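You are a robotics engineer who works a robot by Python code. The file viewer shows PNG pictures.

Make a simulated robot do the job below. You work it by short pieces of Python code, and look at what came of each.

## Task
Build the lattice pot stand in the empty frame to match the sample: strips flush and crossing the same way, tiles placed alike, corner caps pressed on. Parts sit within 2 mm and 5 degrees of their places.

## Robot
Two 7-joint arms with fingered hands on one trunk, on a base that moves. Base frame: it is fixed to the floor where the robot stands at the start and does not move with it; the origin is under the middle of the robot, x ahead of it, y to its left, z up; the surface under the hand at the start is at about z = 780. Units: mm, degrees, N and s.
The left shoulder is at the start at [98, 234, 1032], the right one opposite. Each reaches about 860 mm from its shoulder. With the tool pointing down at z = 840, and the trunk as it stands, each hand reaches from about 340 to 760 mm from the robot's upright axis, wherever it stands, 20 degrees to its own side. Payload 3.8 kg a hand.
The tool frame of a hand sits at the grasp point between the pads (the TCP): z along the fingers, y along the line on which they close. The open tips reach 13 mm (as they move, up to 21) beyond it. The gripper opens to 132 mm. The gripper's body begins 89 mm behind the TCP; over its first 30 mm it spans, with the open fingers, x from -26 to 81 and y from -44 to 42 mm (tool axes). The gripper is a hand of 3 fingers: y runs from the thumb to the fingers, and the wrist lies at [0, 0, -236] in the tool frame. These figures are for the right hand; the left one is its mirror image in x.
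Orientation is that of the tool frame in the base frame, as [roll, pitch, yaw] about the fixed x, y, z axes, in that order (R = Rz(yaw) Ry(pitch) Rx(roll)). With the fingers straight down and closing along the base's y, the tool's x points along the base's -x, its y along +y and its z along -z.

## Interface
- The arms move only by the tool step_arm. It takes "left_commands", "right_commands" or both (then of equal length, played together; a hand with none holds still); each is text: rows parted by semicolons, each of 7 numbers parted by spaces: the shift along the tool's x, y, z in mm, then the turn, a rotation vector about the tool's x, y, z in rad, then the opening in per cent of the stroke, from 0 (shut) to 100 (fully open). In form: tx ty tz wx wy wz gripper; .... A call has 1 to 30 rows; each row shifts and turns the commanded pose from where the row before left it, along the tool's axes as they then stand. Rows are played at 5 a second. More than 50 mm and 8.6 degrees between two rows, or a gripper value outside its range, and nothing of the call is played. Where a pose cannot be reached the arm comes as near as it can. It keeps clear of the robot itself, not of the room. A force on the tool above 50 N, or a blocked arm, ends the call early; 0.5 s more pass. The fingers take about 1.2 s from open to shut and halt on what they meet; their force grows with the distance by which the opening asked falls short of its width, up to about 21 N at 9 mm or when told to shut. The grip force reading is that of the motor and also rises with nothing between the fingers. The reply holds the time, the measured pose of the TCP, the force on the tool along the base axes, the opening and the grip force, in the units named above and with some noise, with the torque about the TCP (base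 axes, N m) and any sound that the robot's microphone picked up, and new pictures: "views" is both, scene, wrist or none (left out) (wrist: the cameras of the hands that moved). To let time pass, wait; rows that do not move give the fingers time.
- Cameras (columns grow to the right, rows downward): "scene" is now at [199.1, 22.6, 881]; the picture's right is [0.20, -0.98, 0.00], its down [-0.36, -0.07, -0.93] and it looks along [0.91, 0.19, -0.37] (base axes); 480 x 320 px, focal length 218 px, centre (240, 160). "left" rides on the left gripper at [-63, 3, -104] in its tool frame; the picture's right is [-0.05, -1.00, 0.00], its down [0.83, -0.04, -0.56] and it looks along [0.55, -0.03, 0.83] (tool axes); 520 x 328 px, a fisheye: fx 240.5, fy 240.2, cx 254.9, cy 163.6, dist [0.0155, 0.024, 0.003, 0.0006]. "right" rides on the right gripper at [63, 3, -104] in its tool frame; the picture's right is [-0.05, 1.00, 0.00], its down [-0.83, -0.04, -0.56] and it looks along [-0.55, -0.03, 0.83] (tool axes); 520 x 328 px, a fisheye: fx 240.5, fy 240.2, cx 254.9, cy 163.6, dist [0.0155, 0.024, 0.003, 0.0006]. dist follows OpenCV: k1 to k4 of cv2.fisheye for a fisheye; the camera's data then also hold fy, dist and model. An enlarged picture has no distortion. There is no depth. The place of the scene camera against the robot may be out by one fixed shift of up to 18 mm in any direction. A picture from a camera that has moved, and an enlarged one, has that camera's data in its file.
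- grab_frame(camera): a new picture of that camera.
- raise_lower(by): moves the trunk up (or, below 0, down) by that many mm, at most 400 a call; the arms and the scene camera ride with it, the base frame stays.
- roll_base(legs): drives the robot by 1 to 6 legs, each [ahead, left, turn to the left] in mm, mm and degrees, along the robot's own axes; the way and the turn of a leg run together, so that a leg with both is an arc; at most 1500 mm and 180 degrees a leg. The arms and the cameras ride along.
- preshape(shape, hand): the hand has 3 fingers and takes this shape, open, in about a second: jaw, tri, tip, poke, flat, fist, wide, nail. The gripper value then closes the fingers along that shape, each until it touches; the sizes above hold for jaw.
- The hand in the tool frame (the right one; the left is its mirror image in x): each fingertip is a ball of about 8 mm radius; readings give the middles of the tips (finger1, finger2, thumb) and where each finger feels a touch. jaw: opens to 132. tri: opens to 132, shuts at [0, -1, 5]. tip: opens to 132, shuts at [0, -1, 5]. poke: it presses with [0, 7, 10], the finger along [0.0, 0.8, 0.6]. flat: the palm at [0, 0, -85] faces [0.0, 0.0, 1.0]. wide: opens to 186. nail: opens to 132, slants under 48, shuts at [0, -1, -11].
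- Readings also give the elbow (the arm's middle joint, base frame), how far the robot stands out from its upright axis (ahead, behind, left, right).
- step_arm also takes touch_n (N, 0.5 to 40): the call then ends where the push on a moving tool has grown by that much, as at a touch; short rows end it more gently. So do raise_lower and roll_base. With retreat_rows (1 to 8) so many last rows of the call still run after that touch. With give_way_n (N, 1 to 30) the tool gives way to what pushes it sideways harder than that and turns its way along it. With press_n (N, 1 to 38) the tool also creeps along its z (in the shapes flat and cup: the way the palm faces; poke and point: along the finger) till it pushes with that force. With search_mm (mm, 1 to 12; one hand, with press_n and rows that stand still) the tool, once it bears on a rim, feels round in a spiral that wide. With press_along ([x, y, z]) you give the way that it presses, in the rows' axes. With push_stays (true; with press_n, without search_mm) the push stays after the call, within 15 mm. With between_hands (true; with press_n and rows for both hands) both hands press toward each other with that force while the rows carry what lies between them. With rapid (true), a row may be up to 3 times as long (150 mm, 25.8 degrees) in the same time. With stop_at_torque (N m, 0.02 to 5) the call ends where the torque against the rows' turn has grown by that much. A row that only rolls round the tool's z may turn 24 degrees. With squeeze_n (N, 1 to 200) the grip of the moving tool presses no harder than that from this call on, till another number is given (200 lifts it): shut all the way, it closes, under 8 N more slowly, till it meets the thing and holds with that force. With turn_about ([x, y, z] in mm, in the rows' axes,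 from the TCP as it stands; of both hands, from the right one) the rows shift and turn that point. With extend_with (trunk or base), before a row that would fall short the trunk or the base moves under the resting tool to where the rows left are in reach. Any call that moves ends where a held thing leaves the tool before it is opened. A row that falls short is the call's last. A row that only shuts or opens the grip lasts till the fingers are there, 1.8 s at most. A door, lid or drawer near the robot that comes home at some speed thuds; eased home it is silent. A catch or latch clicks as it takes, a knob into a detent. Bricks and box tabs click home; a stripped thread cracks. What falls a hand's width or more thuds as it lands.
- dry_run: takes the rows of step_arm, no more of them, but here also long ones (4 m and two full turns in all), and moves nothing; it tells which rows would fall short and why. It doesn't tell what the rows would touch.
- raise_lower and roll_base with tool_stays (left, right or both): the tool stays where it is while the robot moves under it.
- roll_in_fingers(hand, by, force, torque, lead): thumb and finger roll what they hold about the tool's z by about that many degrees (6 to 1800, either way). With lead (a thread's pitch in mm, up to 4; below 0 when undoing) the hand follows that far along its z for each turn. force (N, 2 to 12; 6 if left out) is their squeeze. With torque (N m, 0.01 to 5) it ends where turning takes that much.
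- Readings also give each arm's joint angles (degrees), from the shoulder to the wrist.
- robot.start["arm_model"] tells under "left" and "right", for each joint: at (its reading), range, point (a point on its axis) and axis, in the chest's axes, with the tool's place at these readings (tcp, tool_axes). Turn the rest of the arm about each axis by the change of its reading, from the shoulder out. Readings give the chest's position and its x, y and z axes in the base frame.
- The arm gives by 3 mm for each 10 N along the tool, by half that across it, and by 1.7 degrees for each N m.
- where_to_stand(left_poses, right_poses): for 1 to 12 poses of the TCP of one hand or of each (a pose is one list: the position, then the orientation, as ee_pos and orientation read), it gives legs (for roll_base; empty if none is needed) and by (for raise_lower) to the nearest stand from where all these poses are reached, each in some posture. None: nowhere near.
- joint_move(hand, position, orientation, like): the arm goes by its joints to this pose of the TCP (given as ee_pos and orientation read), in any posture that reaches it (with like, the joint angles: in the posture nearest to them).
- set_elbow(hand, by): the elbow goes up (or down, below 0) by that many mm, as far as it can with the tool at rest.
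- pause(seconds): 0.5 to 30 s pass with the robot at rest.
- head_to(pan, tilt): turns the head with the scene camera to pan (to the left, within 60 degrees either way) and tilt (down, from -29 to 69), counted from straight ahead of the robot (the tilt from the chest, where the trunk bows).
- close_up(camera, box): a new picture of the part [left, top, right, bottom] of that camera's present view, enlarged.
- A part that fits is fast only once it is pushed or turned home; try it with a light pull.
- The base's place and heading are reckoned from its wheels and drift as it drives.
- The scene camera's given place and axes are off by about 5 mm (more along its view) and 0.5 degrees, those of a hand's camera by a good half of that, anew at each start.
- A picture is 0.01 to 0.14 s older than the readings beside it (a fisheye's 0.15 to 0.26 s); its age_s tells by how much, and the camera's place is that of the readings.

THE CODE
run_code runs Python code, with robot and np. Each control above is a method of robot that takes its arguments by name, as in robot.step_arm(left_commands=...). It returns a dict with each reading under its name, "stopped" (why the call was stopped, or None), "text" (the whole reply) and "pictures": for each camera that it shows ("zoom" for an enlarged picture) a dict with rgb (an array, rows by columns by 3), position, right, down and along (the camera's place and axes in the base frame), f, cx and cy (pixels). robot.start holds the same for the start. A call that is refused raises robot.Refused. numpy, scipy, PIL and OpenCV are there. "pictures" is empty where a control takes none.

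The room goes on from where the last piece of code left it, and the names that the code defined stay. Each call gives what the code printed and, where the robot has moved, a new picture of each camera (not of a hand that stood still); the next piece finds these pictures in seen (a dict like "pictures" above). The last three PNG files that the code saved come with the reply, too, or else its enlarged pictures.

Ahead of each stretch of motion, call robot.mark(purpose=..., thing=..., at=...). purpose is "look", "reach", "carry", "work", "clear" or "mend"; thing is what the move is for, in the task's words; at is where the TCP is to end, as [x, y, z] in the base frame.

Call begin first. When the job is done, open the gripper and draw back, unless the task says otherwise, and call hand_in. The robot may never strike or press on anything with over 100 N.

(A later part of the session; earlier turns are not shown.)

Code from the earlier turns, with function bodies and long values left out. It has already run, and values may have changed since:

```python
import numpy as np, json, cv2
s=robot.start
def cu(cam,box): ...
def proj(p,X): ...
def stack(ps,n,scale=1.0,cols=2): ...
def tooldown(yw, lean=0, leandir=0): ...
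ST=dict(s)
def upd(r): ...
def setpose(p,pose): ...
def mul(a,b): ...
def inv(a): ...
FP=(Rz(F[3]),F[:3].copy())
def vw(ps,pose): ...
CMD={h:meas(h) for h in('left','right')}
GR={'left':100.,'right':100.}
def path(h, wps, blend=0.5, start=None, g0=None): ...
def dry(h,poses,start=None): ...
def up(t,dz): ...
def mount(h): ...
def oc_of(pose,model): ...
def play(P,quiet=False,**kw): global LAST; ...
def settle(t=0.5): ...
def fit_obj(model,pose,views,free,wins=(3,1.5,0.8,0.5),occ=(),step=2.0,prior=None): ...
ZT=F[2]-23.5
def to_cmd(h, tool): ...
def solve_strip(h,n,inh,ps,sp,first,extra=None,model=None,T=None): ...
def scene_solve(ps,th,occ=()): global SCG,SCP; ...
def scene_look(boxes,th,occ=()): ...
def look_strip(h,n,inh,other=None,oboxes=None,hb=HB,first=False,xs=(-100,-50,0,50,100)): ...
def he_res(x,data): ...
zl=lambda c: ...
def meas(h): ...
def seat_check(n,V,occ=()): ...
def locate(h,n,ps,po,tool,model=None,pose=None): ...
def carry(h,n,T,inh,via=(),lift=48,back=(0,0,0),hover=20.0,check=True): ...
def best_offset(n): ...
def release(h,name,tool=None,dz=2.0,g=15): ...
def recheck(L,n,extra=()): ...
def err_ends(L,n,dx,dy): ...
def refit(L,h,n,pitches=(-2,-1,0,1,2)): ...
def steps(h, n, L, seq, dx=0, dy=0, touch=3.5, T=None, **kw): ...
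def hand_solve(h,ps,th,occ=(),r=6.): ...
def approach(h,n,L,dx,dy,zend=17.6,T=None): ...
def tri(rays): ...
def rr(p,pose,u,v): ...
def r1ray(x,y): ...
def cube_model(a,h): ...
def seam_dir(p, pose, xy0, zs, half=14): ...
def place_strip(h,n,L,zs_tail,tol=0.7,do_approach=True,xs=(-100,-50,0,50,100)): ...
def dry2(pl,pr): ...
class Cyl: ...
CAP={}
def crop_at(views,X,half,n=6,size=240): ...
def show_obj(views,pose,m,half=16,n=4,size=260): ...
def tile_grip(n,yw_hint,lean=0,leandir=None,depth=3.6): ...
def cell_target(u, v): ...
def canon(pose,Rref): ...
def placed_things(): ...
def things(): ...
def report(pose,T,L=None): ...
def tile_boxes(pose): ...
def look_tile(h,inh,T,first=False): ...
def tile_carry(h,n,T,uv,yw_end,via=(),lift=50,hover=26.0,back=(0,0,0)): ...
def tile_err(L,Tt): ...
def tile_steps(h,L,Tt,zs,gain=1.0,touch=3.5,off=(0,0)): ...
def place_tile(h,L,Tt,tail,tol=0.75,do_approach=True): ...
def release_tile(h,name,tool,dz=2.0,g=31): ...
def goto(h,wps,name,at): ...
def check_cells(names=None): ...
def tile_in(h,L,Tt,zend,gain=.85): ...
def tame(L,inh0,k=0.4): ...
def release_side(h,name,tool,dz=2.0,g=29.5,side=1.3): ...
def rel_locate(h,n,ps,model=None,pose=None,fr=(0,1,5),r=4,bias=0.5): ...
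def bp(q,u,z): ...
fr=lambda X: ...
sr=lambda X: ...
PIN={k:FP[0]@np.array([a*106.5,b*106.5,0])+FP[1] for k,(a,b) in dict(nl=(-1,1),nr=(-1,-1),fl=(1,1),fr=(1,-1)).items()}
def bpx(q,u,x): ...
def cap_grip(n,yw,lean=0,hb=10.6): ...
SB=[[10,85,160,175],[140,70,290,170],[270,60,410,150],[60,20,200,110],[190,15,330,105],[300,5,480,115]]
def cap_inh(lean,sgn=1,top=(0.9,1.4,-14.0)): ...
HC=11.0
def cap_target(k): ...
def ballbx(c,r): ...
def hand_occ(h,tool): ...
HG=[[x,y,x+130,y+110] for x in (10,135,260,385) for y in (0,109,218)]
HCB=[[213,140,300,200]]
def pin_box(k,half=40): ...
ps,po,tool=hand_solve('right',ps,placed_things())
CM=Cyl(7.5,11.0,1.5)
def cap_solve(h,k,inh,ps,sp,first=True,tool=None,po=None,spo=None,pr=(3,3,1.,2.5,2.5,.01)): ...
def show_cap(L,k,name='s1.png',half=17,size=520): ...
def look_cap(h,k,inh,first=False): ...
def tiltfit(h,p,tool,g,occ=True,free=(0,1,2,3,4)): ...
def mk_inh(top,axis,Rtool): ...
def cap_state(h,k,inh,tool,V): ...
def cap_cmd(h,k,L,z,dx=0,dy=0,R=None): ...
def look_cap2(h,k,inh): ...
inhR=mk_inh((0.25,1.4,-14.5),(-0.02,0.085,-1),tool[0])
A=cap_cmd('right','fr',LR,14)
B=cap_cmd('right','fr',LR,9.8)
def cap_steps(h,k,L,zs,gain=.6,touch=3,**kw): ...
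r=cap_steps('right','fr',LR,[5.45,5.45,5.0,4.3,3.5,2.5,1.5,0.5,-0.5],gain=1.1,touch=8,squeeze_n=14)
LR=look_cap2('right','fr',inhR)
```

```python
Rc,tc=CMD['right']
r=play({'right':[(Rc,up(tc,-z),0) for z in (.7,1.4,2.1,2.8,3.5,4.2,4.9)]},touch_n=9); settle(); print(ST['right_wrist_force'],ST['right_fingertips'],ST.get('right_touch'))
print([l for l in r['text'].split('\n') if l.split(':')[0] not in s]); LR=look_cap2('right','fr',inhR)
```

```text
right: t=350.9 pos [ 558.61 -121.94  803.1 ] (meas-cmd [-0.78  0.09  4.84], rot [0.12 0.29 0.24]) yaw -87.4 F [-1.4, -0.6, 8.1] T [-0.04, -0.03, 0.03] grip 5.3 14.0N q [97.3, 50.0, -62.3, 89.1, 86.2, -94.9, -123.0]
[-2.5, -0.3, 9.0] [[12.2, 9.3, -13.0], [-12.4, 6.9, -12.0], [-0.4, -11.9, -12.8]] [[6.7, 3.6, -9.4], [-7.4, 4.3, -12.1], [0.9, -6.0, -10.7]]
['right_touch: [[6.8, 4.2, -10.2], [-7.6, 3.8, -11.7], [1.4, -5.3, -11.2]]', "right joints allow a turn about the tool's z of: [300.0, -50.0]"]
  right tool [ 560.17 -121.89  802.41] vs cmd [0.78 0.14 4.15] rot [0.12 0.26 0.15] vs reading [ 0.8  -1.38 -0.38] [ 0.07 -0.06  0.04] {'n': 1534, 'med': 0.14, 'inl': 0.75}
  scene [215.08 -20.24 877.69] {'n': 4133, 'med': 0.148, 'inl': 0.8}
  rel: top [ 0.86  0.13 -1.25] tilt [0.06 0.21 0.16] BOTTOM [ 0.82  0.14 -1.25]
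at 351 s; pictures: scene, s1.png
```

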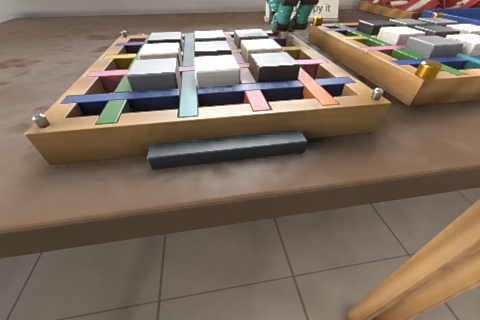

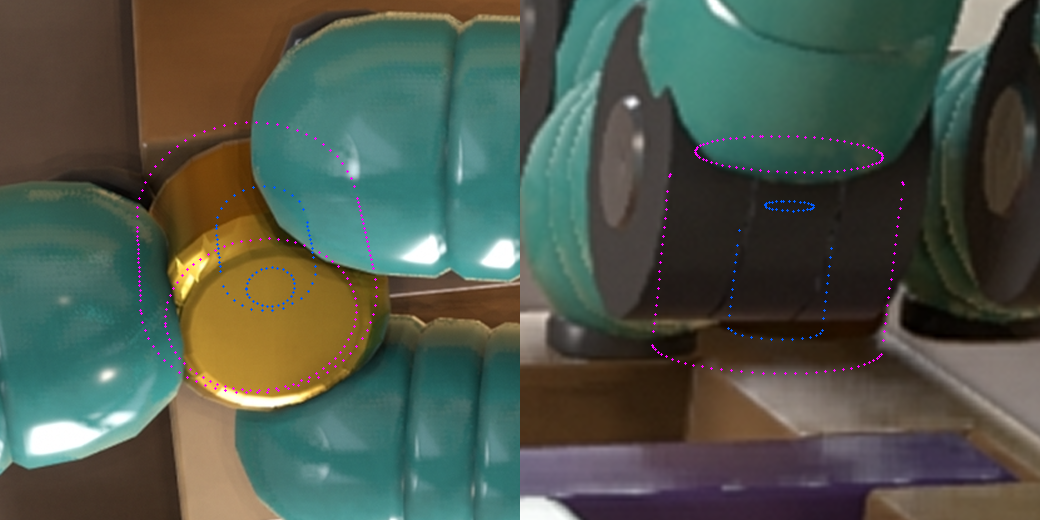

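```python
GO=12.5
def thumb_over(h,k,L,hz=14.2):
    Rc=CMD[h][0]; tool=L['tool']; CMD[h]=(Rc,tool[1].copy()); tc=CMD[h][1]
    nail=np.array([0,-12.3,-2.3]); tg=up(PIN[k],hz)-tool[0]@nail
    robot.mark(purpose='work',thing='corner cap',at=[float(v) for v in up(tg,-3.5)])
    P=[(Rc,up(tc,.6),GO*.6),(Rc,up(tc,1.0),GO),(Rc,up(tc,1.5),GO)]
    P+=path(h,[(Rc,np.r_[tc[:2],tg[2]+1],GO,45),(Rc,up(tg,.5),GO,35)],blend=.3,start=P[-1][:2],g0=GO)
    r=play({h:P}); settle(); print(ST[h+'_fingertips'],ST.get(h+'_touch'))
def look_pin(h,k,z=12.1):
    ps=[cu(h,b) for b in [[170,115,300,205]]+HG]; sp=[cu('scene',b) for b in pin_box(k)+SB]
    ps,po,tool=hand_solve(h,ps,placed_things()); sp,spo=scene_solve(sp,placed_things(),[hand_occ(h,tool)])
    L=dict(pose=(FP[0],up(PIN[k],z)),tool=tool,V=vw(ps[:1],po)+vw(sp[:1],spo)); show_cap(L,k,half=22)
    t=np.array(ST[h+'_fingertips'][2]); print('  nail tip rel pin',FP[0].T@(tool[0]@(t+[0,5.6,9.8])+tool[1]-PIN[k])); return L
thumb_over('right','fr',LR); LP=look_pin('right','fr')
```

```text
right: t=354.9 pos [ 546.21 -123.34  817.9 ] (meas-cmd [-0.58 -0.19 -2.81], rot [0.12 0.29 0.24]) yaw -87.4 F [0.8, 0.4, 3.0] T [-0.03, 0.0, 0.0] grip 16.7 0.0N q [97.5, 51.8, -61.0, 93.3, 87.5, -96.4, -120.3]
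[[11.9, 16.1, -11.2], [-11.7, 16.1, -11.0], [0.1, -18.4, -12.0]] [None, None, [0.4, -17.5, -4.5]]
  right tool [ 547.18 -123.66  817.21] vs cmd [ 0.39 -0.52 -3.51] rot [0.08 0.31 0.11] vs reading [ 0.76 -1.99  0.05] [ 0.08 -0.06 -0.  ] {'n': 1750, 'med': 0.116, 'inl': 0.76}
  scene [215.66 -20.3  877.57] {'n': 4141, 'med': 0.145, 'inl': 0.8}
  nail tip rel pin [ 0.85 -0.64 11.04]
at 355 s; pictures: scene, right, s1.png
```

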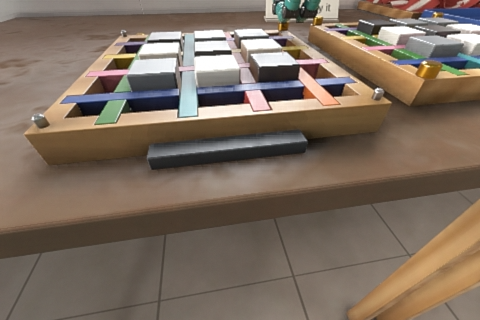

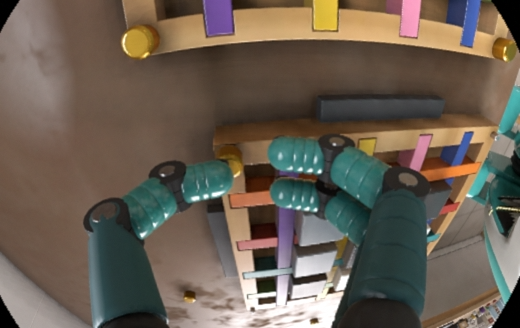

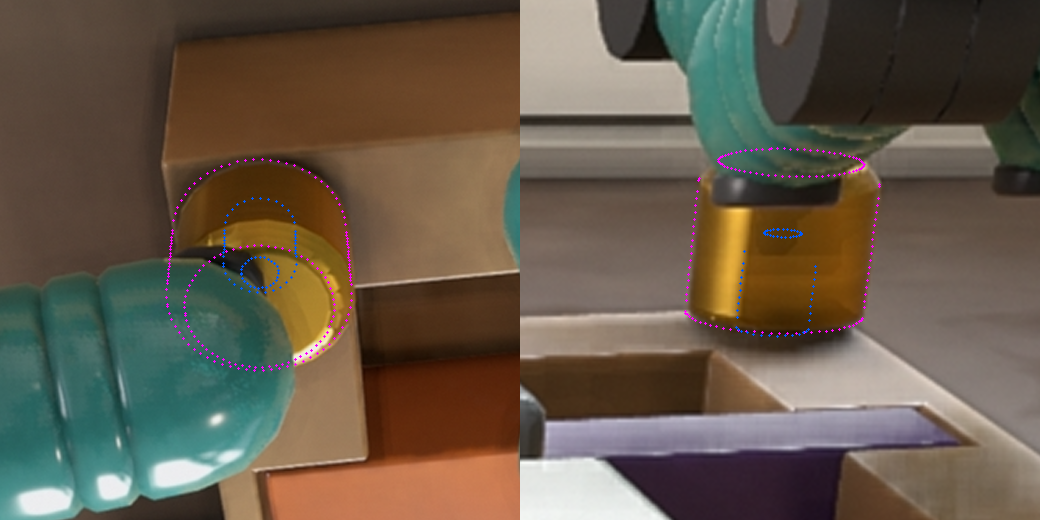

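```python
CMD['right']=(CMD['right'][0],up(LP['tool'][1],-0.8)); Rc,tc=CMD['right']
r=play({'right':[(Rc,up(tc,-z),GO) for z in np.arange(1,10.1,1.0)]},touch_n=17); print(r['text'].split('\n')[0:2],[l for l in r['text'].split('\n') if l.split(':')[0] not in s])
print(ST['right_wrist_force'],ST['right_fingertips'],ST.get('right_touch')); settle(); LP=look_pin('right','fr',11.0)
```

```text
right: t=358.0 pos [ 548.11 -123.44  815.2 ] (meas-cmd [0.93 0.23 8.79], rot [ 0.15 -0.41  0.03]) yaw -87.6 F [3.3, -0.5, 15.7] T [-0.01, -0.25, -0.01] grip 17.3 0.0N q [97.1, 51.7, -60.9, 93.3, 86.6, -95.9, -120.3]
['t: 358.0', 'left_ee_pos: [434.7, 244.7, 839.8]'] ['right_touch: [-, -, [0.4, -15.3, -3.7]]', "right joints allow a turn about the tool's z of: [290.0, -50.0]"]
[3.3, -0.5, 15.7] [[11.9, 16.1, -11.2], [-11.7, 16.1, -11.0], [-0.4, -15.1, -13.6]] [None, None, [0.4, -15.3, -3.7]]
  right tool [ 549.16 -123.14  814.66] vs cmd [1.99 0.53 8.25] rot [ 0.2  -0.46  0.03] vs reading [ 2.07 -1.48 -2.02] [0.04 0.06 0.12] {'n': 1785, 'med': 0.12, 'inl': 0.77}
  scene [215.31 -20.34 877.71] {'n': 4151, 'med': 0.149, 'inl': 0.79}
  nail tip rel pin [-0.32  0.24 10.52]
at 358 s; pictures: scene, s1.png
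```

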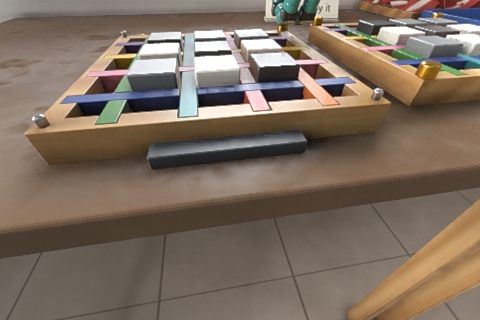

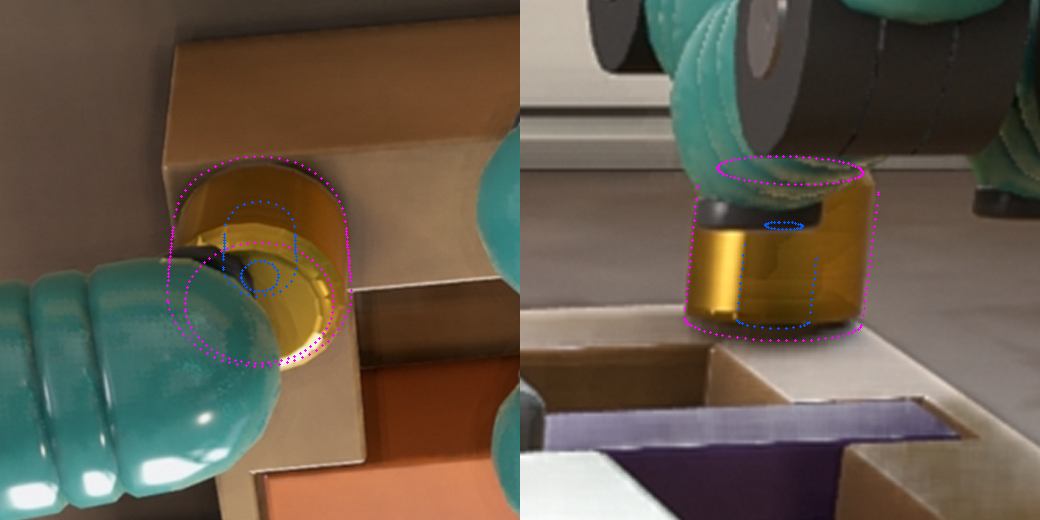

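```python
Rc,tc=CMD['right']
r=play({'right':[(Rc,up(tc,-z)+[-.1*z,0,0],GO) for z in np.arange(1,9.1,1.0)]},touch_n=12); print([l for l in r['text'].split('\n') if l.split(':')[0] not in s])
print(ST['right_wrist_force'],ST['right_fingertips'],ST.get('right_touch')); settle(); LP=look_pin('right','fr',11.0)
```

```text
NOTE ['heard: snap', "stopped in row 9 (right hand): the force on the tool changed by as much as was asked; the commanded pose now lies on the row's line, as far along as the tool got"]
  STOPPED stopped in row 9 (right hand): the force on the tool changed by as much as was asked; the commanded pose now lies on the row's line, as far along as the tool got
  right: t=360.7 pos [ 548.01 -123.94  819.3 ] (meas-cmd [ 1.73 -0.27 21.89], rot [ 0.46 -0.49 -0.27]) yaw -87.9 F [-2.1, -1.6, 9.4] T [-0.07, -0.12, -0.01] grip 16.9 0.1N q [97.1, 51.9, -60.5, 93.6, 86.8, -96.1, -120.1]
['right_touch: [-, -, [5.1, -13.2, -1.1]]', "right joints allow a turn about the tool's z of: [290.0, -50.0]", 'heard: snap', "stopped in row 9 (right hand): the force on the tool changed by as much as was asked; the commanded pose now lies on the row's line, as far along as the tool got"]
[-2.1, -1.6, 9.4] [[11.9, 16.1, -11.2], [-11.7, 16.1, -11.0], [-0.6, -19.1, -9.4]] [None, None, [5.1, -13.2, -1.1]]
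  right tool [ 548.43 -123.22  817.41] vs cmd [ 0.42  0.72 -1.89] rot [-0.11  0.04  0.08] vs reading [ 0.29 -1.95 -0.87] [-0.3  -0.17 -0.08] {'n': 1792, 'med': 0.116, 'inl': 0.76}
  scene [215.28 -20.17 877.61] {'n': 4152, 'med': 0.149, 'inl': 0.8}
  nail tip rel pin [ 2.44 -0.61 10.58]
at 361 s; pictures: scene, s1.png
```

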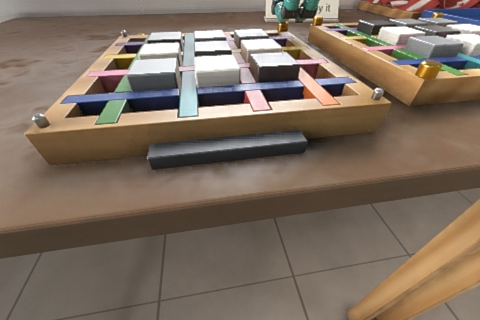

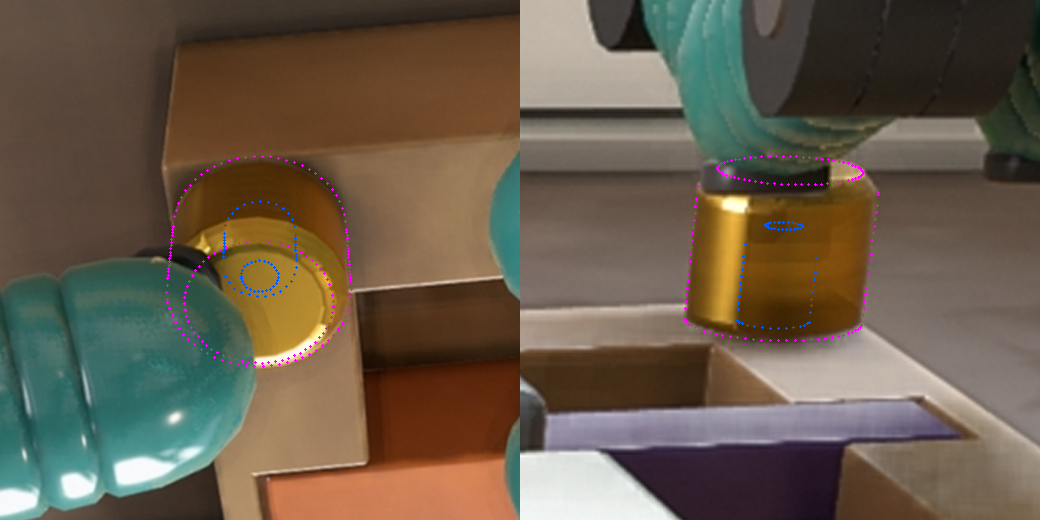

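```python
print(ST['right_wrist_force'],meas('right')[1],ST['right_fingertips'])
def pull_test(h,k,L,zrel=0.9,off=0.0):
    # off: how far the command stands under the tool
    Rc=CMD[h][0]; tool=L['tool']; CMD[h]=(Rc,up(tool[1],-off)); tc=CMD[h][1]
    tg=up(PIN[k],HC+zrel)-tool[0]@np.array([0,1.4,-14.4])
    robot.mark(purpose='work',thing='corner cap',at=[float(v) for v in tg]); zt=tool[1][2]+3.5
    P=path(h,[(Rc,np.r_[tc[:2],zt],GO,30),(Rc,np.r_[tg[:2],zt],GO,40),(Rc,up(tg,3),GO,40),(Rc,tg,GO,15)],blend=.25)
    r=play({h:P}); settle(); print('  F',ST[h+'_wrist_force'],ST.get(h+'_touch')); return tg
tg=pull_test('right','fr',LP,off=0.5); LP=look_pin('right','fr',11.0); print(mul(inv(LP['tool']),cap_target('fr'))[1])
```

```text
[0.0, -1.1, 9.0] [ 547.11 -124.34  817.4 ] [[11.9, 16.1, -11.2], [-11.7, 16.1, -11.0], [0.4, -18.8, -11.2]]
  right: t=362.9 pos [ 556.51 -122.04  803.1 ] (meas-cmd [-3.02  0.22 -1.56], rot [-0.43  0.78  0.02]) yaw -87.9 F [-0.2, -0.3, 1.3] T [-0.02, 0.01, 0.02] grip 16.9 0.1N q [96.6, 50.0, -61.4, 90.0, 85.8, -95.6, -122.0]
  F [-0.8, 0.2, 1.2] [[7.6, 10.3, -4.0], None, None]
  right tool [ 557.1  -121.31  802.27] vs cmd [-2.43  0.95 -2.39] rot [-0.4   0.79  0.09] vs reading [ 1.22 -0.52 -0.76] [-0.06  0.01  0.08] {'n': 1575, 'med': 0.102, 'inl': 0.78}
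  scene [215.63 -20.23 877.57] {'n': 4087, 'med': 0.148, 'inl': 0.8}
  nail tip rel pin [10.18  1.19 -3.74]
[  1.08  -0.65 -16.1 ]
at 363 s; pictures: scene, right, s1.png
```

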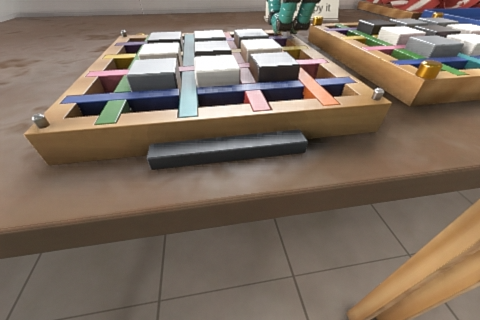

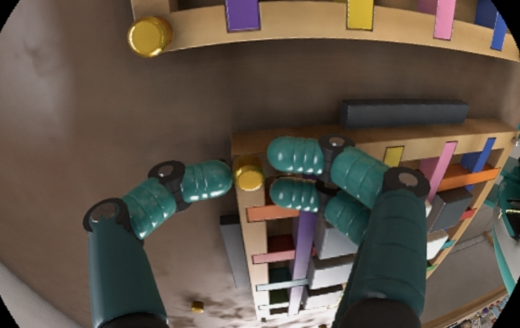

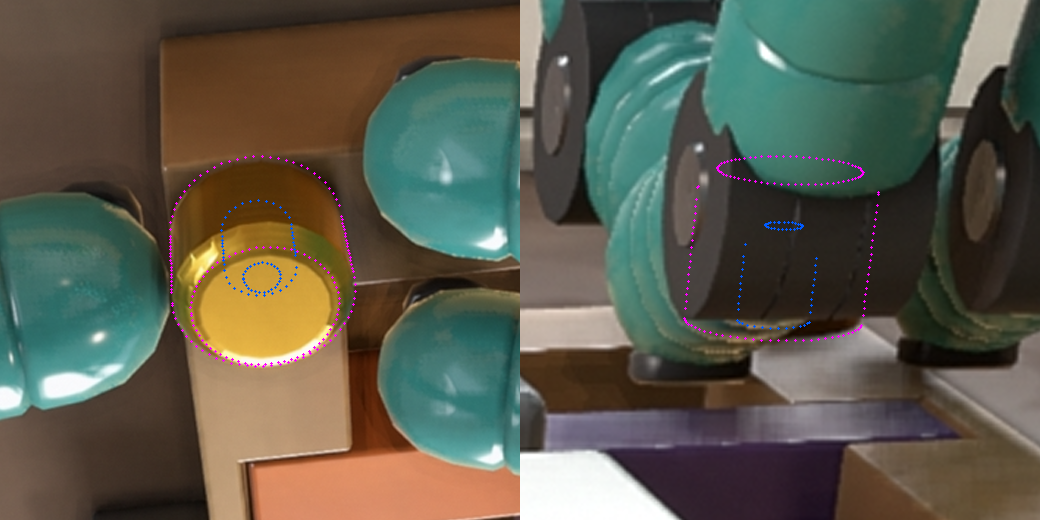

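```python
def pinch_pull(h,k,L,want=(0.4,1.4,-13.7)):
    c=mul(inv(L['tool']),cap_target(k))[1]; Rc,tc=CMD[h]; t1=tc+Rc@(c-np.array(want))
    P=[(Rc,(tc+t1)/2,GO),(Rc,t1,GO*.7),(Rc,t1,GO*.3),(Rc,t1,0),(Rc,t1,0)]
    r=play({h:P},squeeze_n=10); f0=ST[h+'_wrist_force']; print('  held',f0,ST[h+'_fingertips'],ST.get(h+'_touch'))
    r=play({h:[(Rc,up(t1,z),0) for z in (.6,1.2,1.8,2.4,3.0)]},touch_n=2.5); print('  pulled',ST[h+'_wrist_force'],ST[h+'_fingertips'],ST.get(h+'_touch')); settle()
    return look_pin(h,k,11.0)
LP=pinch_pull('right','fr',LP)
```

```text
NOTE ['left_mean force: [0.18, 0.05, 0.01]', 'right_mean force: [2.4, 0.19, 0.21]']
  right: t=365.0 pos [ 559.41 -122.74  804.7 ] (meas-cmd [-2.37  0.18 -2.18], rot [-0.43  0.78  0.02]) yaw -87.9 F [2.5, 0.2, 1.8] T [-0.02, 0.01, -0.04] grip 7.6 10.2N q [96.9, 50.0, -61.2, 89.4, 85.9, -95.8, -122.5]
  held [2.5, 0.2, 1.8] [[11.9, 8.5, -11.5], [-11.9, 10.6, -12.7], [0.4, -11.9, -12.6]] [[6.7, 6.1, -10.9], [-7.5, 5.9, -7.9], [-0.2, -5.1, -10.4]]
  NOTE ["stopped in row 4 (right hand): the force on the tool changed by as much as was asked; the commanded pose now lies on the row's line, as far along as the tool got"]
  STOPPED stopped in row 4 (right hand): the force on the tool changed by as much as was asked; the commanded pose now lies on the row's line, as far along as the tool got
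  right: t=366.4 pos [ 559.41 -122.64  806.  ] (meas-cmd [-2.37  0.28 -3.88], rot [-0.43  0.78  0.02]) yaw -87.9 F [1.7, 0.1, -0.1] T [0.01, 0.02, 0.01] grip 6.4 10.2N q [96.9, 49.9, -61.2, 89.3, 85.9, -95.9, -122.6]
  pulled [1.7, 0.1, -0.1] [[11.9, 8.5, -11.5], [-12.4, 10.6, -11.4], [0.4, -11.9, -12.6]] [[5.7, 4.5, -9.0], [-6.2, 6.2, -6.9], [0.3, -4.7, -9.2]]
  right tool [ 560.25 -122.45  804.85] vs cmd [ 0.85  0.19 -1.15] rot [0.05 0.05 0.09] vs reading [ 1.77 -1.79 -0.8 ] [ 0.05 -0.04  0.02] {'n': 1743, 'med': 0.136, 'inl': 0.75}
  scene [215.82 -20.31 877.5 ] {'n': 4132, 'med': 0.148, 'inl': 0.8}
  nail tip rel pin [ 7.55 -0.36 -0.16]
at 367 s; pictures: scene, right, s1.png
```

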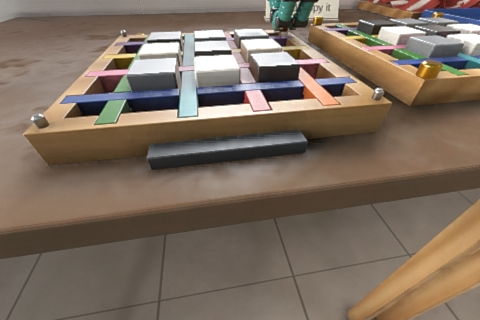

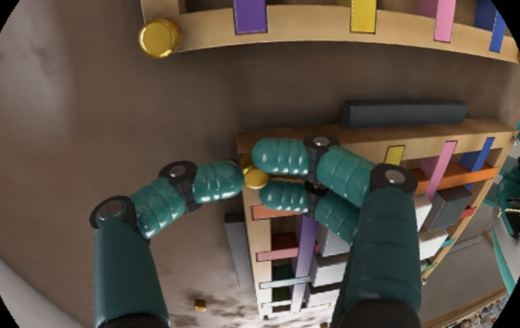

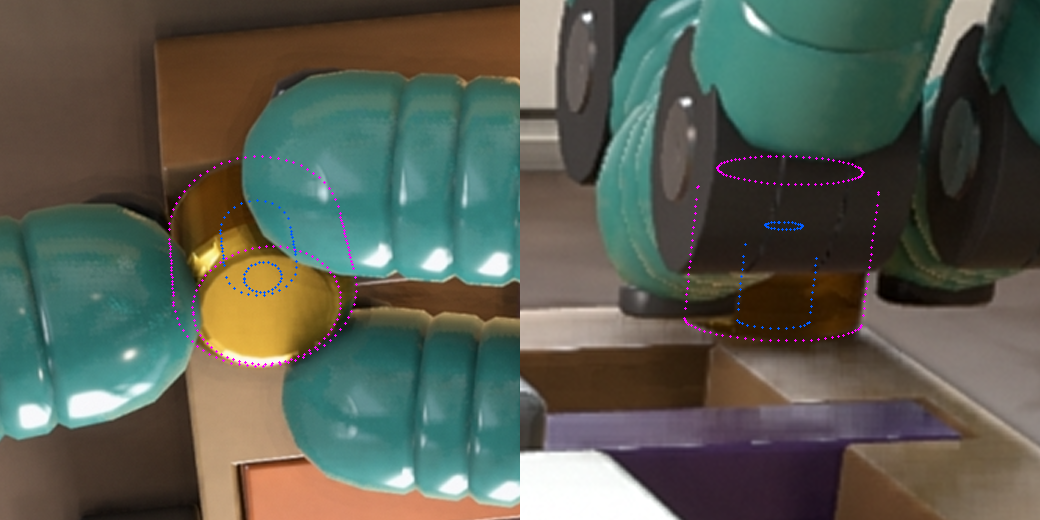

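```python
Rc,tc=CMD['right']
r=play({'right':[(Rc,up(tc,z),0) for z in (.7,1.4,2.1,2.1,2.1)]}); print(ST['right_wrist_force'],ST['right_fingertips'],ST.get('right_touch')); settle(); LP=look_pin('right','fr',11.0)
```

```text
NOTE ['left_mean force: [-0.1, -0.15, -0.18]', 'right_mean force: [1.18, 0.9, -2.36]']
  right: t=368.0 pos [ 559.31 -122.84  806.1 ] (meas-cmd [-0.1 -0.2 -2. ], rot [0.1 0.1 0.1]) yaw -87.8 F [0.1, 0.9, -3.1] T [0.03, 0.03, 0.0] grip 6.3 10.7N q [96.9, 50.0, -61.2, 89.4, 85.9, -95.9, -122.6]
[0.1, 0.9, -3.1] [[11.9, 8.5, -11.5], [-12.4, 10.6, -11.4], [0.4, -11.9, -12.6]] [[5.3, 5.2, -8.7], [-7.5, 5.7, -6.4], [0.1, -5.3, -9.6]]
  right tool [ 560.28 -122.46  805.01] vs cmd [ 0.87  0.18 -3.09] rot [0.03 0.06 0.13] vs reading [ 1.96 -1.67 -0.82] [ 0.06 -0.02 -0.02] {'n': 1704, 'med': 0.134, 'inl': 0.75}
  scene [216.   -20.34 877.47] {'n': 4134, 'med': 0.144, 'inl': 0.8}
  nail tip rel pin [ 7.57 -0.37  0.01]
at 369 s; pictures: scene, s1.png
```

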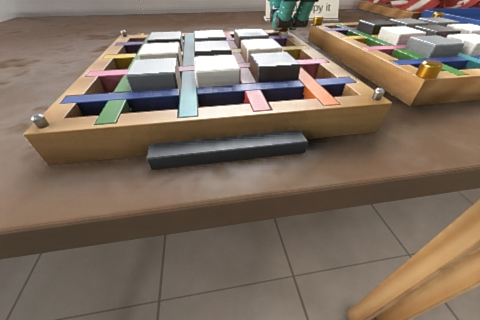

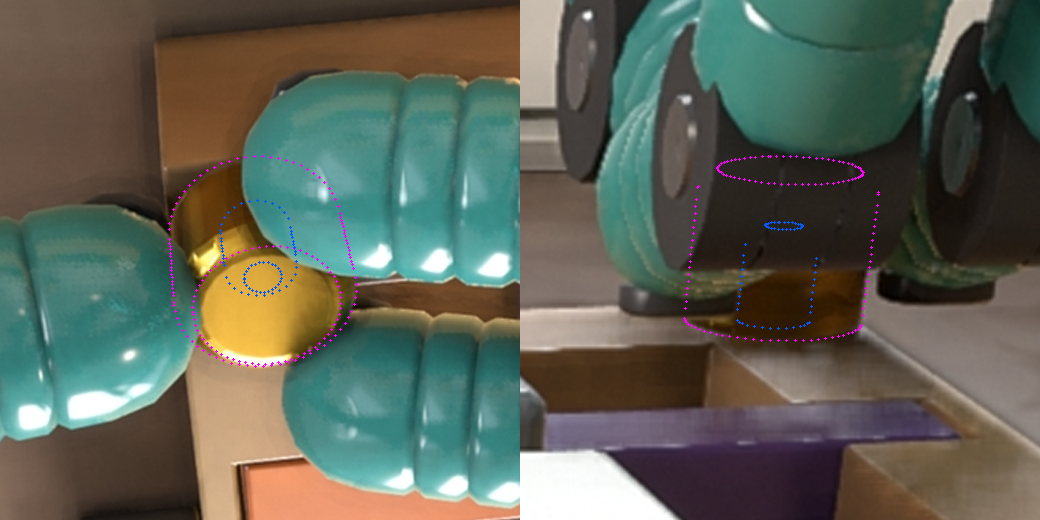

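```python
CAP.pop('c4'); CAP['c2']=(np.eye(3),np.array([439.0,245.6,ZT+11]))
robot.mark(purpose='clear',thing='corner cap',at=[500.,-290.,905.])
Rc,tc=CMD['right']; CMD['right']=(Rc,up(LP['tool'][1],1.5)); Rc,tc=CMD['right']
P=[(Rc,up(tc,-1),GO*.5),(Rc,up(tc,-1.2),GO),(Rc,up(tc,0),GO*1.3)]
P+=path('right',[(Rc,up(tc,40),20,90),(tooldown(235,0,0),np.array([500,-290,905.]),40,200)],start=P[-1][:2],g0=P[-1][2])
print(dry('right',P)); r=play({'right':P})
T=cap_grip('c2',182.6,0,hb=8.6); robot.mark(purpose='reach',thing='corner cap',at=[float(v) for v in T[1]])
r=upd(robot.preshape(shape='nail',hand='left')); GR['left']=100.
goto('left',[(T[0],up(T[1],30),22,50),(T[0],up(T[1],19),19,30)],'corner cap',T[1])
ps=[cu('left',[213,115,300,185])]; CAP['c2'],tool,V=rel_locate('left','c2',ps,CM,CAP['c2'],(0,1)); 
print(ST['left_fingertips'], mul(inv(tool),CAP['c2'])[1]); stack(show_obj(V,CAP['c2'],CM,22,1,600)+[cu('scene',[243,0,363,80])],'s1.png',cols=2)
```

```text
every row is in reach
  right: t=372.0 pos [ 499.91 -292.74  902.9 ] (meas-cmd [-0.09 -2.74 -2.1 ], rot [ 0.22 -0.03  0.  ]) yaw -125.0 F [0.2, 0.0, -0.2] T [0.01, 0.0, 0.0] grip 51.5 0.1N q [90.8, 83.8, -49.3, 111.3, 97.1, -97.4, -94.1]
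every row is in reach 10
  left: t=375.4 pos [437.61 243.86 798.3 ] (meas-cmd [-1.48  0.16 -1.62], rot [ 0.32 -0.39 -0.3 ]) yaw -177.7 F [0.1, 0.1, 0.4] T [0.0, 0.0, 0.02] grip 27.4 4.1N q [82.0, 80.2, -57.1, 127.1, -95.3, 86.2, -20.9]
   c2 [439.03 245.98 794.72] 0.0 moved [0.03 0.38 0.  ] tool [437.98 243.92 800.36] vs cmd [-1.11  0.22  0.44] free z -2.18 {'n': 170, 'med': 0.131, 'inl': 0.71}
[[-11.9, 21.3, -10.5], [11.4, 21.2, -10.9], [-0.2, -21.8, -12.3]] [-1.1   1.99  5.66]
at 376 s; pictures: scene, right, left, s1.png
```

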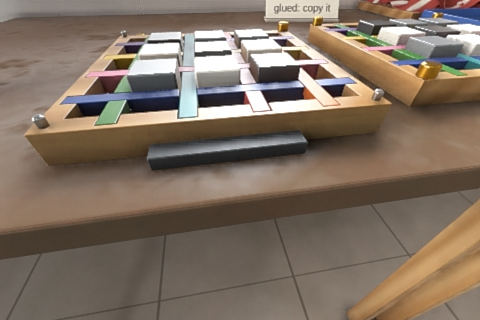

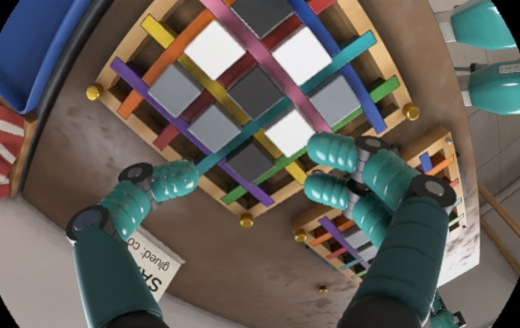

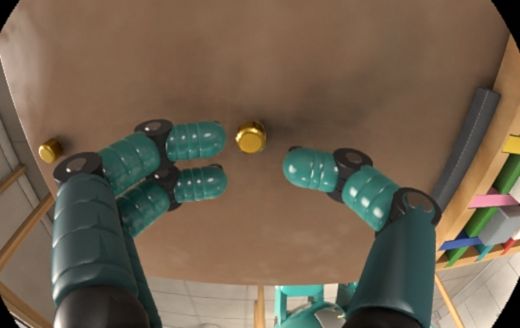

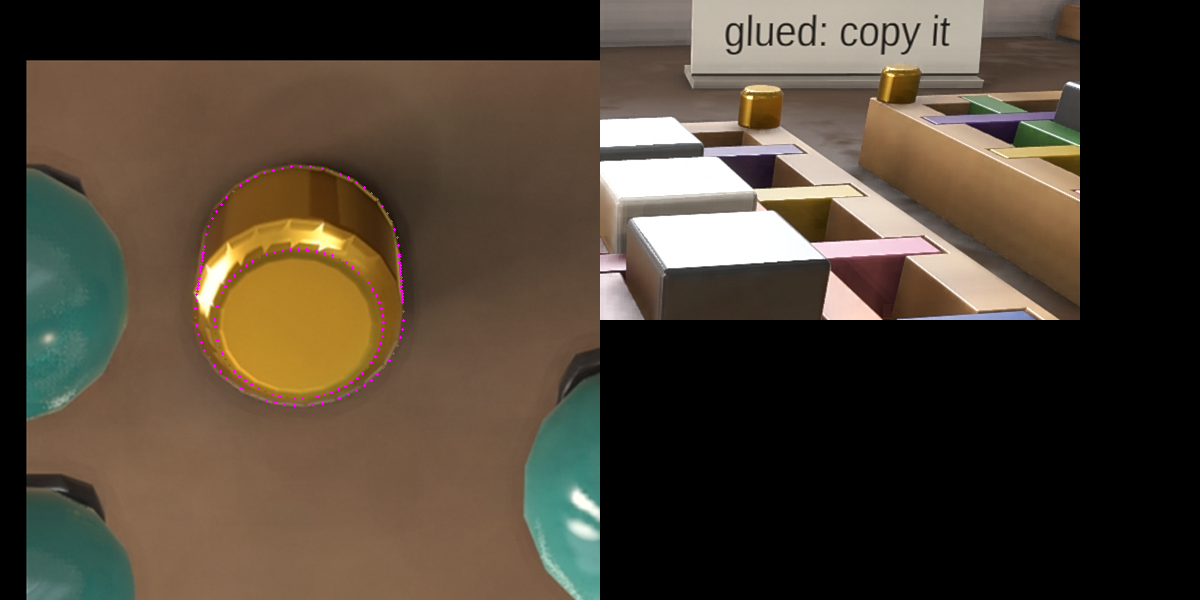

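```python
def cap_pick(h,n,tool,yw,dx=0.0):
    T=cap_grip(n,yw,0,hb=8.6); f=to_cmd(h,(CMD[h][0],tool[1])); Tc=f((T[0],T[1]+T[0]@[dx,0,0]))
    P=[(Tc[0],up(Tc[1],z),19) for z in (14,9,6,4,2.6,1.3,0,-1.2,-2.4,-3.6)]
    r=play({h:P},touch_n=2.2); print('  ',ST[h+'_fingertips'],ST.get(h+'_touch'),ST[h+'_wrist_force'])
    assert r['stopped'] and meas(h)[1][2]<ZT+1.5
    Rc=Tc[0]; tc=meas(h)[1]; CMD[h]=(Rc,tc)
    p0=cu(h,HCB[0])
    r=play({h:[(Rc,tc,0)]*3},squeeze_n=6,press_n=2.5); settle(); print('  ',ST[h+'_fingertips'],ST.get(h+'_touch'),ST[h+'_wrist_force'],meas(h)[1])
    CMD[h]=(Rc,meas(h)[1]); p1=cu(h,HCB[0]); stack([p0,p1],'s1.png'); return p0,p1
p0,p1=cap_pick('left','c2',tool,182.6,dx=-0.5)
```

```text
NOTE ["stopped in row 8 (left hand): the force on the tool changed by as much as was asked; the commanded pose now lies on the row's line, as far along as the tool got"]
  STOPPED stopped in row 8 (left hand): the force on the tool changed by as much as was asked; the commanded pose now lies on the row's line, as far along as the tool got
  left: t=378.1 pos [440.31 242.96 780.1 ] (meas-cmd [ 0.69 -1.14  2.78], rot [ 0.32 -0.39 -0.3 ]) yaw -177.7 F [-0.5, 0.6, 1.2] T [0.0, 0.01, -0.02] grip 25.8 0.0N q [80.4, 78.9, -58.1, 126.0, -97.8, 84.9, -21.3]
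   [[-11.9, 21.3, -10.5], [11.4, 21.2, -10.9], [-0.2, -21.8, -12.3]] [None, [14.5, 15.7, -3.5], [0.6, -22.1, -3.8]] [-0.5, 0.6, 1.2]
  NOTE ['left_mean force: [-0.06, 0.27, 2.31]', 'right_mean force: [-0.36, -0.2, 0.08]']
  left: t=379.8 pos [441.31 243.76 779.6 ] (meas-cmd [ 1.   0.8 -0.5], rot [ 0.32 -0.39 -0.3 ]) yaw -177.7 F [-0.2, -0.1, 1.8] T [0.02, 0.01, -0.04] grip 6.9 4.1N q [80.3, 78.9, -58.2, 126.0, -97.9, 84.9, -21.2]
   [[-12.1, 10.7, -11.4], [12.5, 7.4, -10.8], [-0.1, -13.1, -12.0]] [[-6.8, 7.2, -7.1], [7.1, 5.1, -11.2], [-0.5, -7.2, -10.8]] [0.1, 0.9, 1.9] [441.31 243.86 779.8 ]
at 380 s; pictures: scene, left, s1.png
```

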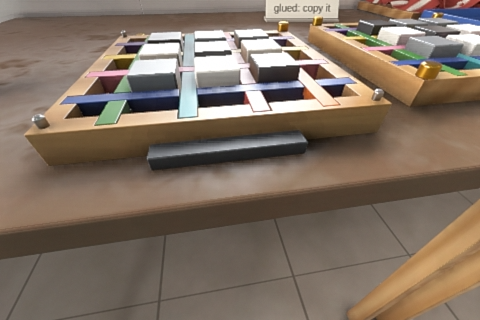

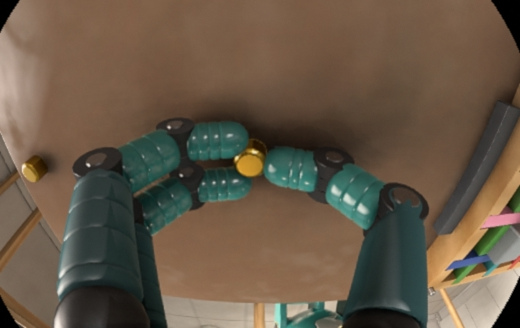

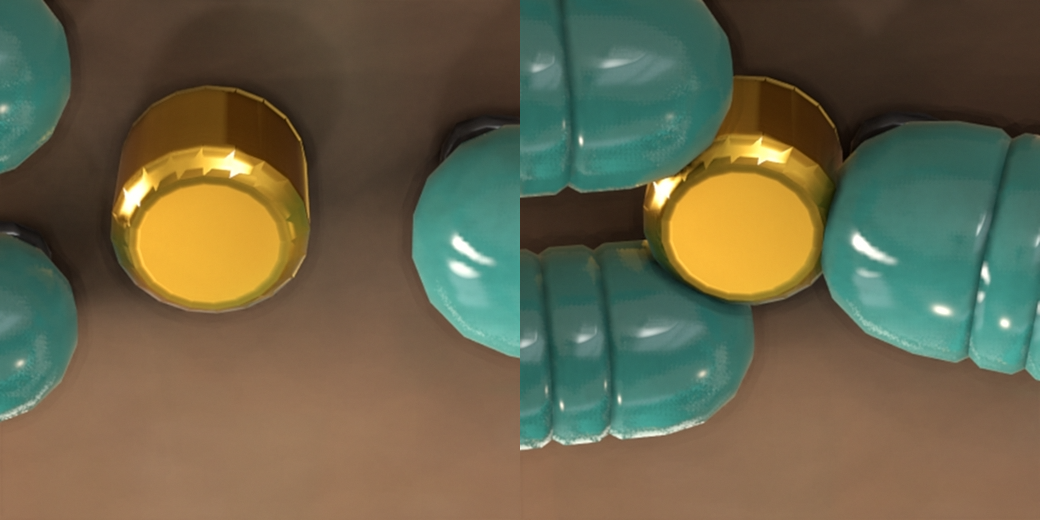

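```python
def cap_carry(h,n,k,yw,top=(-0.9,1.4,-14.2),hover=15,zc=846):
    Rc,tc=CMD[h]; GR[h]=0; Rn=tooldown(yw,0,0); inh=mk_inh(top,(0,0,-1),Rn); H=mul((FP[0],up(PIN[k],HC+hover)),inv(inh))
    robot.mark(purpose='carry',thing='corner cap',at=[float(v) for v in up(H[1],-hover)])
    P0=[(Rc,up(tc,z),0) for z in (3,9,17)]
    P=path(h,[(Rc,np.r_[tc[:2],zc-8],0,90),(H[0],np.r_[H[1][:2],zc],0,200),(H[0],H[1],0,50)],start=P0[-1][:2])
    d=dry(h,P0[-1:]+P[::2]+P[-1:]); print(d,len(P)); assert 'every' in d
    r=play({h:P0+P},squeeze_n=11); settle(); print('  ',ST[h+'_fingertips'],ST.get(h+'_touch')); CAP.pop(n); return inh
inhL=cap_carry('left','c2','nr',182.6)
ps=[cu('left',b) for b in HCB+HG]; sp=[cu('scene',b) for b in pin_box('nr')+SB]
LL=cap_solve('left','nr',inhL,ps,sp,True); show_cap(LL,'nr')
```

```text
every row is in reach 18
  left: t=384.7 pos [ 342.61 -132.04  818.  ] (meas-cmd [-3.01  1.77 -1.02], rot [ 0.01 -0.3  -0.3 ]) yaw -177.7 F [-0.9, -1.6, 0.3] T [-0.03, -0.02, -0.02] grip 3.7 11.7N q [111.2, 13.9, -72.0, 102.6, -97.3, 94.8, 23.7]
   [[-11.9, 10.4, -11.8], [11.9, 7.2, -10.8], [0.8, -12.1, -12.1]] [[-7.0, 6.0, -10.8], [6.8, 3.6, -11.0], [-1.4, -5.5, -11.0]]
  left tool [ 344.57 -133.63  820.14] vs cmd [-1.05  0.18  1.13] rot [-0.27  0.53 -0.16] vs reading [3.59 0.36 0.29] [-0.74  0.28 -0.04] {'n': 1585, 'med': 0.208, 'inl': 0.65}
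  scene [215.75 -20.45 876.83] {'n': 3850, 'med': 0.155, 'inl': 0.79}
  cap {'n': 95, 'med': 0.162, 'inl': 0.72} in tool [  0.71   2.61 -11.13] change [-1.61  1.21 -3.07 -3.78  2.43 -0.  ]
  rel: top [-2.53  1.48 13.05] tilt [-4.03  2.98 -0.15] BOTTOM [-3.11  0.71 13.09]
at 385 s; pictures: scene, left, s1.png
```

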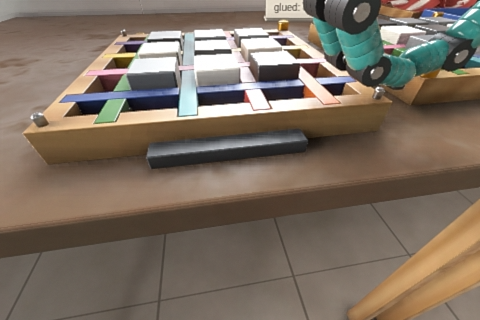

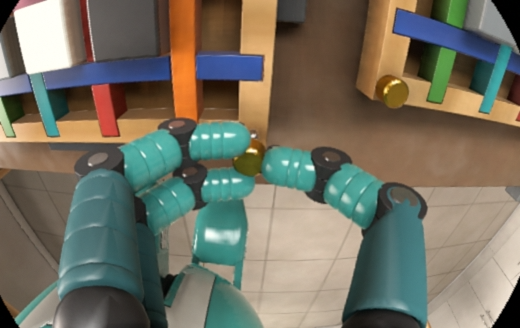

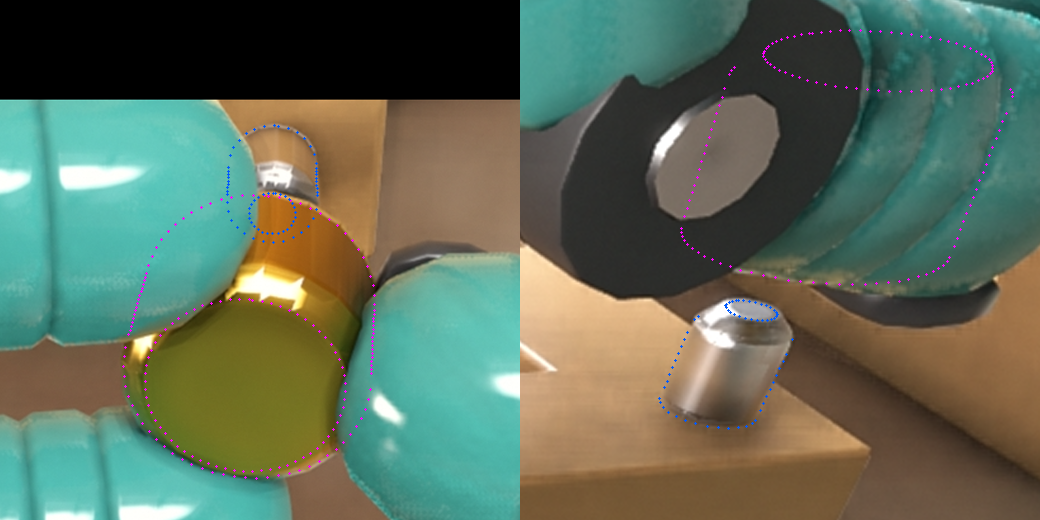

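```python
print(meas('left')[1])
rq=setpose(robot.grab_frame(camera='right')['pictures']['right'],mul(meas('right'),mount('right'))); u=proj(rq,up(PIN['nr'],14)); print(u)
rp=[cu('right',[u[0]-43,u[1]-30,u[0]+44,u[1]+30])]+[cu('right',b) for b in HG]
rp,rpo,rtool=hand_solve('right',rp,things(),[hand_occ('left',LL['tool'])])
L3=dict(LL); L3['V']=LL['V'][:1]+vw(rp[:1],rpo); show_cap(L3,'nr',half=20)
```

```text
[ 342.61 -131.94  818.2 ]
[453.11 146.41]
  right tool [ 501.32 -292.88  902.54] vs cmd [ 1.32 -2.88 -2.46] rot [ 0.31 -0.05  0.1 ] vs reading [ 0.13 -1.47 -1.97] [-0.04  0.06 -0.06] {'n': 1329, 'med': 0.154, 'inl': 0.67}
at 385 s; pictures: s1.png
```

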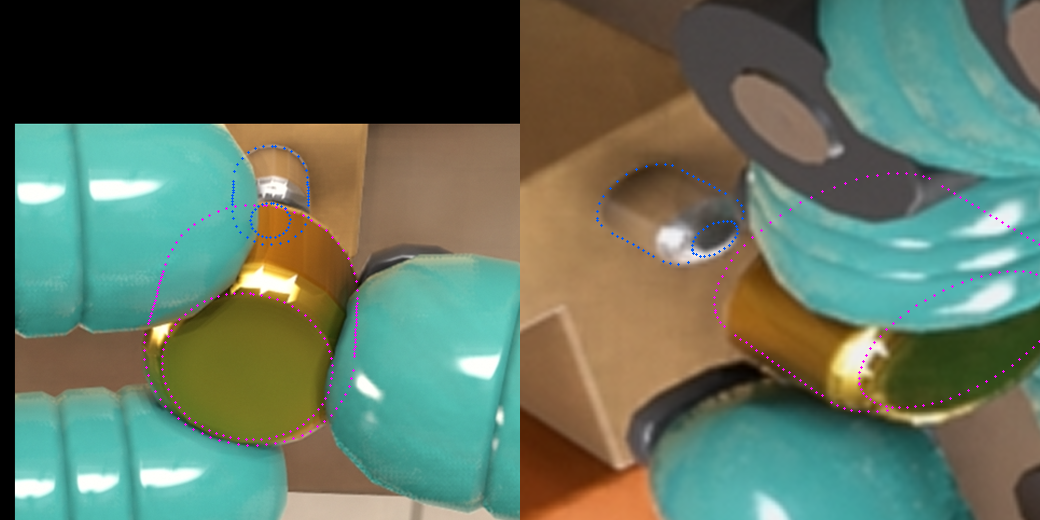

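```python
def fit_cap_views(h,k,g,tool,V,pr=(3,3,2.,3,3,.01)):
    occ=[hand_occ(h,tool)]+[oc_of(*x) for x in placed_things()]
    p_,st=fit_obj(CM,g,V,[0,1,2],occ=occ,wins=(1.5,1.),step=1.); p_,st=fit_obj(CM,p_,V,[0,1,2,3,4],occ=occ,wins=(1,.7,.5),step=1.,prior=pr)
    i_=mul(inv(tool),p_); print('  cap',st,'in tool',i_[1],'axis',i_[0][:,2]); return cap_state(h,k,i_,tool,V)
cam=LL['V'][0][1]['position']; d=cam-LL['pose'][1]; d/=np.linalg.norm(d)
for dz in (1.5,2.5,3.5):
    L4=fit_cap_views('left','nr',(LL['pose'][0],LL['pose'][1]+d*dz),LL['tool'],L3['V'])
    if dz==2.5: L5=L4
show_cap(L5,'nr',half=20)
```

```text
cap {'n': 153, 'med': 0.173, 'inl': 0.73} in tool [  0.14   2.57 -12.12] axis [-0.05  0.06 -1.  ]
  rel: top [-1.95  1.45 14.03] tilt [-3.49  3.2  -0.16] BOTTOM [-2.56  0.78 14.07]
  cap {'n': 153, 'med': 0.179, 'inl': 0.73} in tool [  0.12   2.57 -12.12] axis [-0.05  0.06 -1.  ]
  rel: top [-1.94  1.45 14.03] tilt [-3.51  3.28 -0.16] BOTTOM [-2.57  0.77 14.07]
  cap {'n': 153, 'med': 0.173, 'inl': 0.73} in tool [  0.12   2.56 -12.13] axis [-0.05  0.06 -1.  ]
  rel: top [-1.94  1.44 14.05] tilt [-3.47  3.23 -0.16] BOTTOM [-2.56  0.78 14.09]
at 385 s; pictures: s1.png
```

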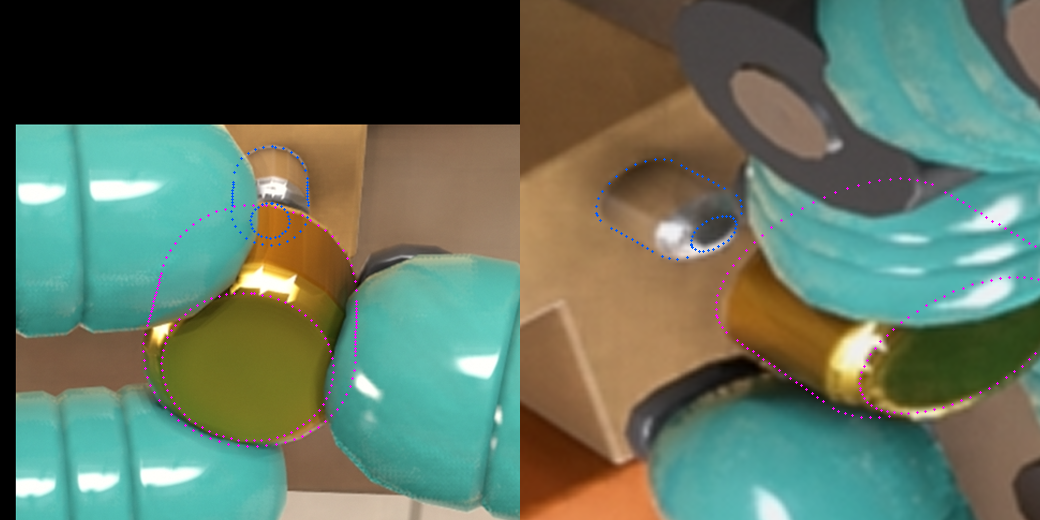

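```python
tl=(tooldown(182.6,0,0),np.array([440.3,243.0,780.1])); g=mul(tl,mk_inh((-0.9,2.6,-14.3),(0,0,-1),tl[0])); ims=[]
for nm,pp,oc in (('free',p0,False),('shut',p1,True),('now',LL['V'][0][0],True)):
    p_,st,V_=tiltfit('left',pp,tl,g,occ=oc,free=(0,1,3,4)); print(nm,mul(inv(tl),p_)[1],'axis in tool',(tl[0].T@p_[0][:,2]).round(3).tolist(),st); ims+=show_obj(V_,p_,CM,14,1,500)
stack(ims,'s1.png',cols=3)
```

```text
free [ -0.22   2.98 -14.29] axis in tool [-0.061, 0.005, -0.998] {'n': 170, 'med': 0.053, 'inl': 0.85}
shut [ -0.42   2.09 -14.3 ] axis in tool [0.041, 0.022, -0.999] {'n': 116, 'med': 0.113, 'inl': 0.87}
now [ -1.34   2.67 -14.3 ] axis in tool [-0.047, 0.027, -0.999] {'n': 107, 'med': 0.149, 'inl': 0.79}
at 385 s; pictures: s1.png
```

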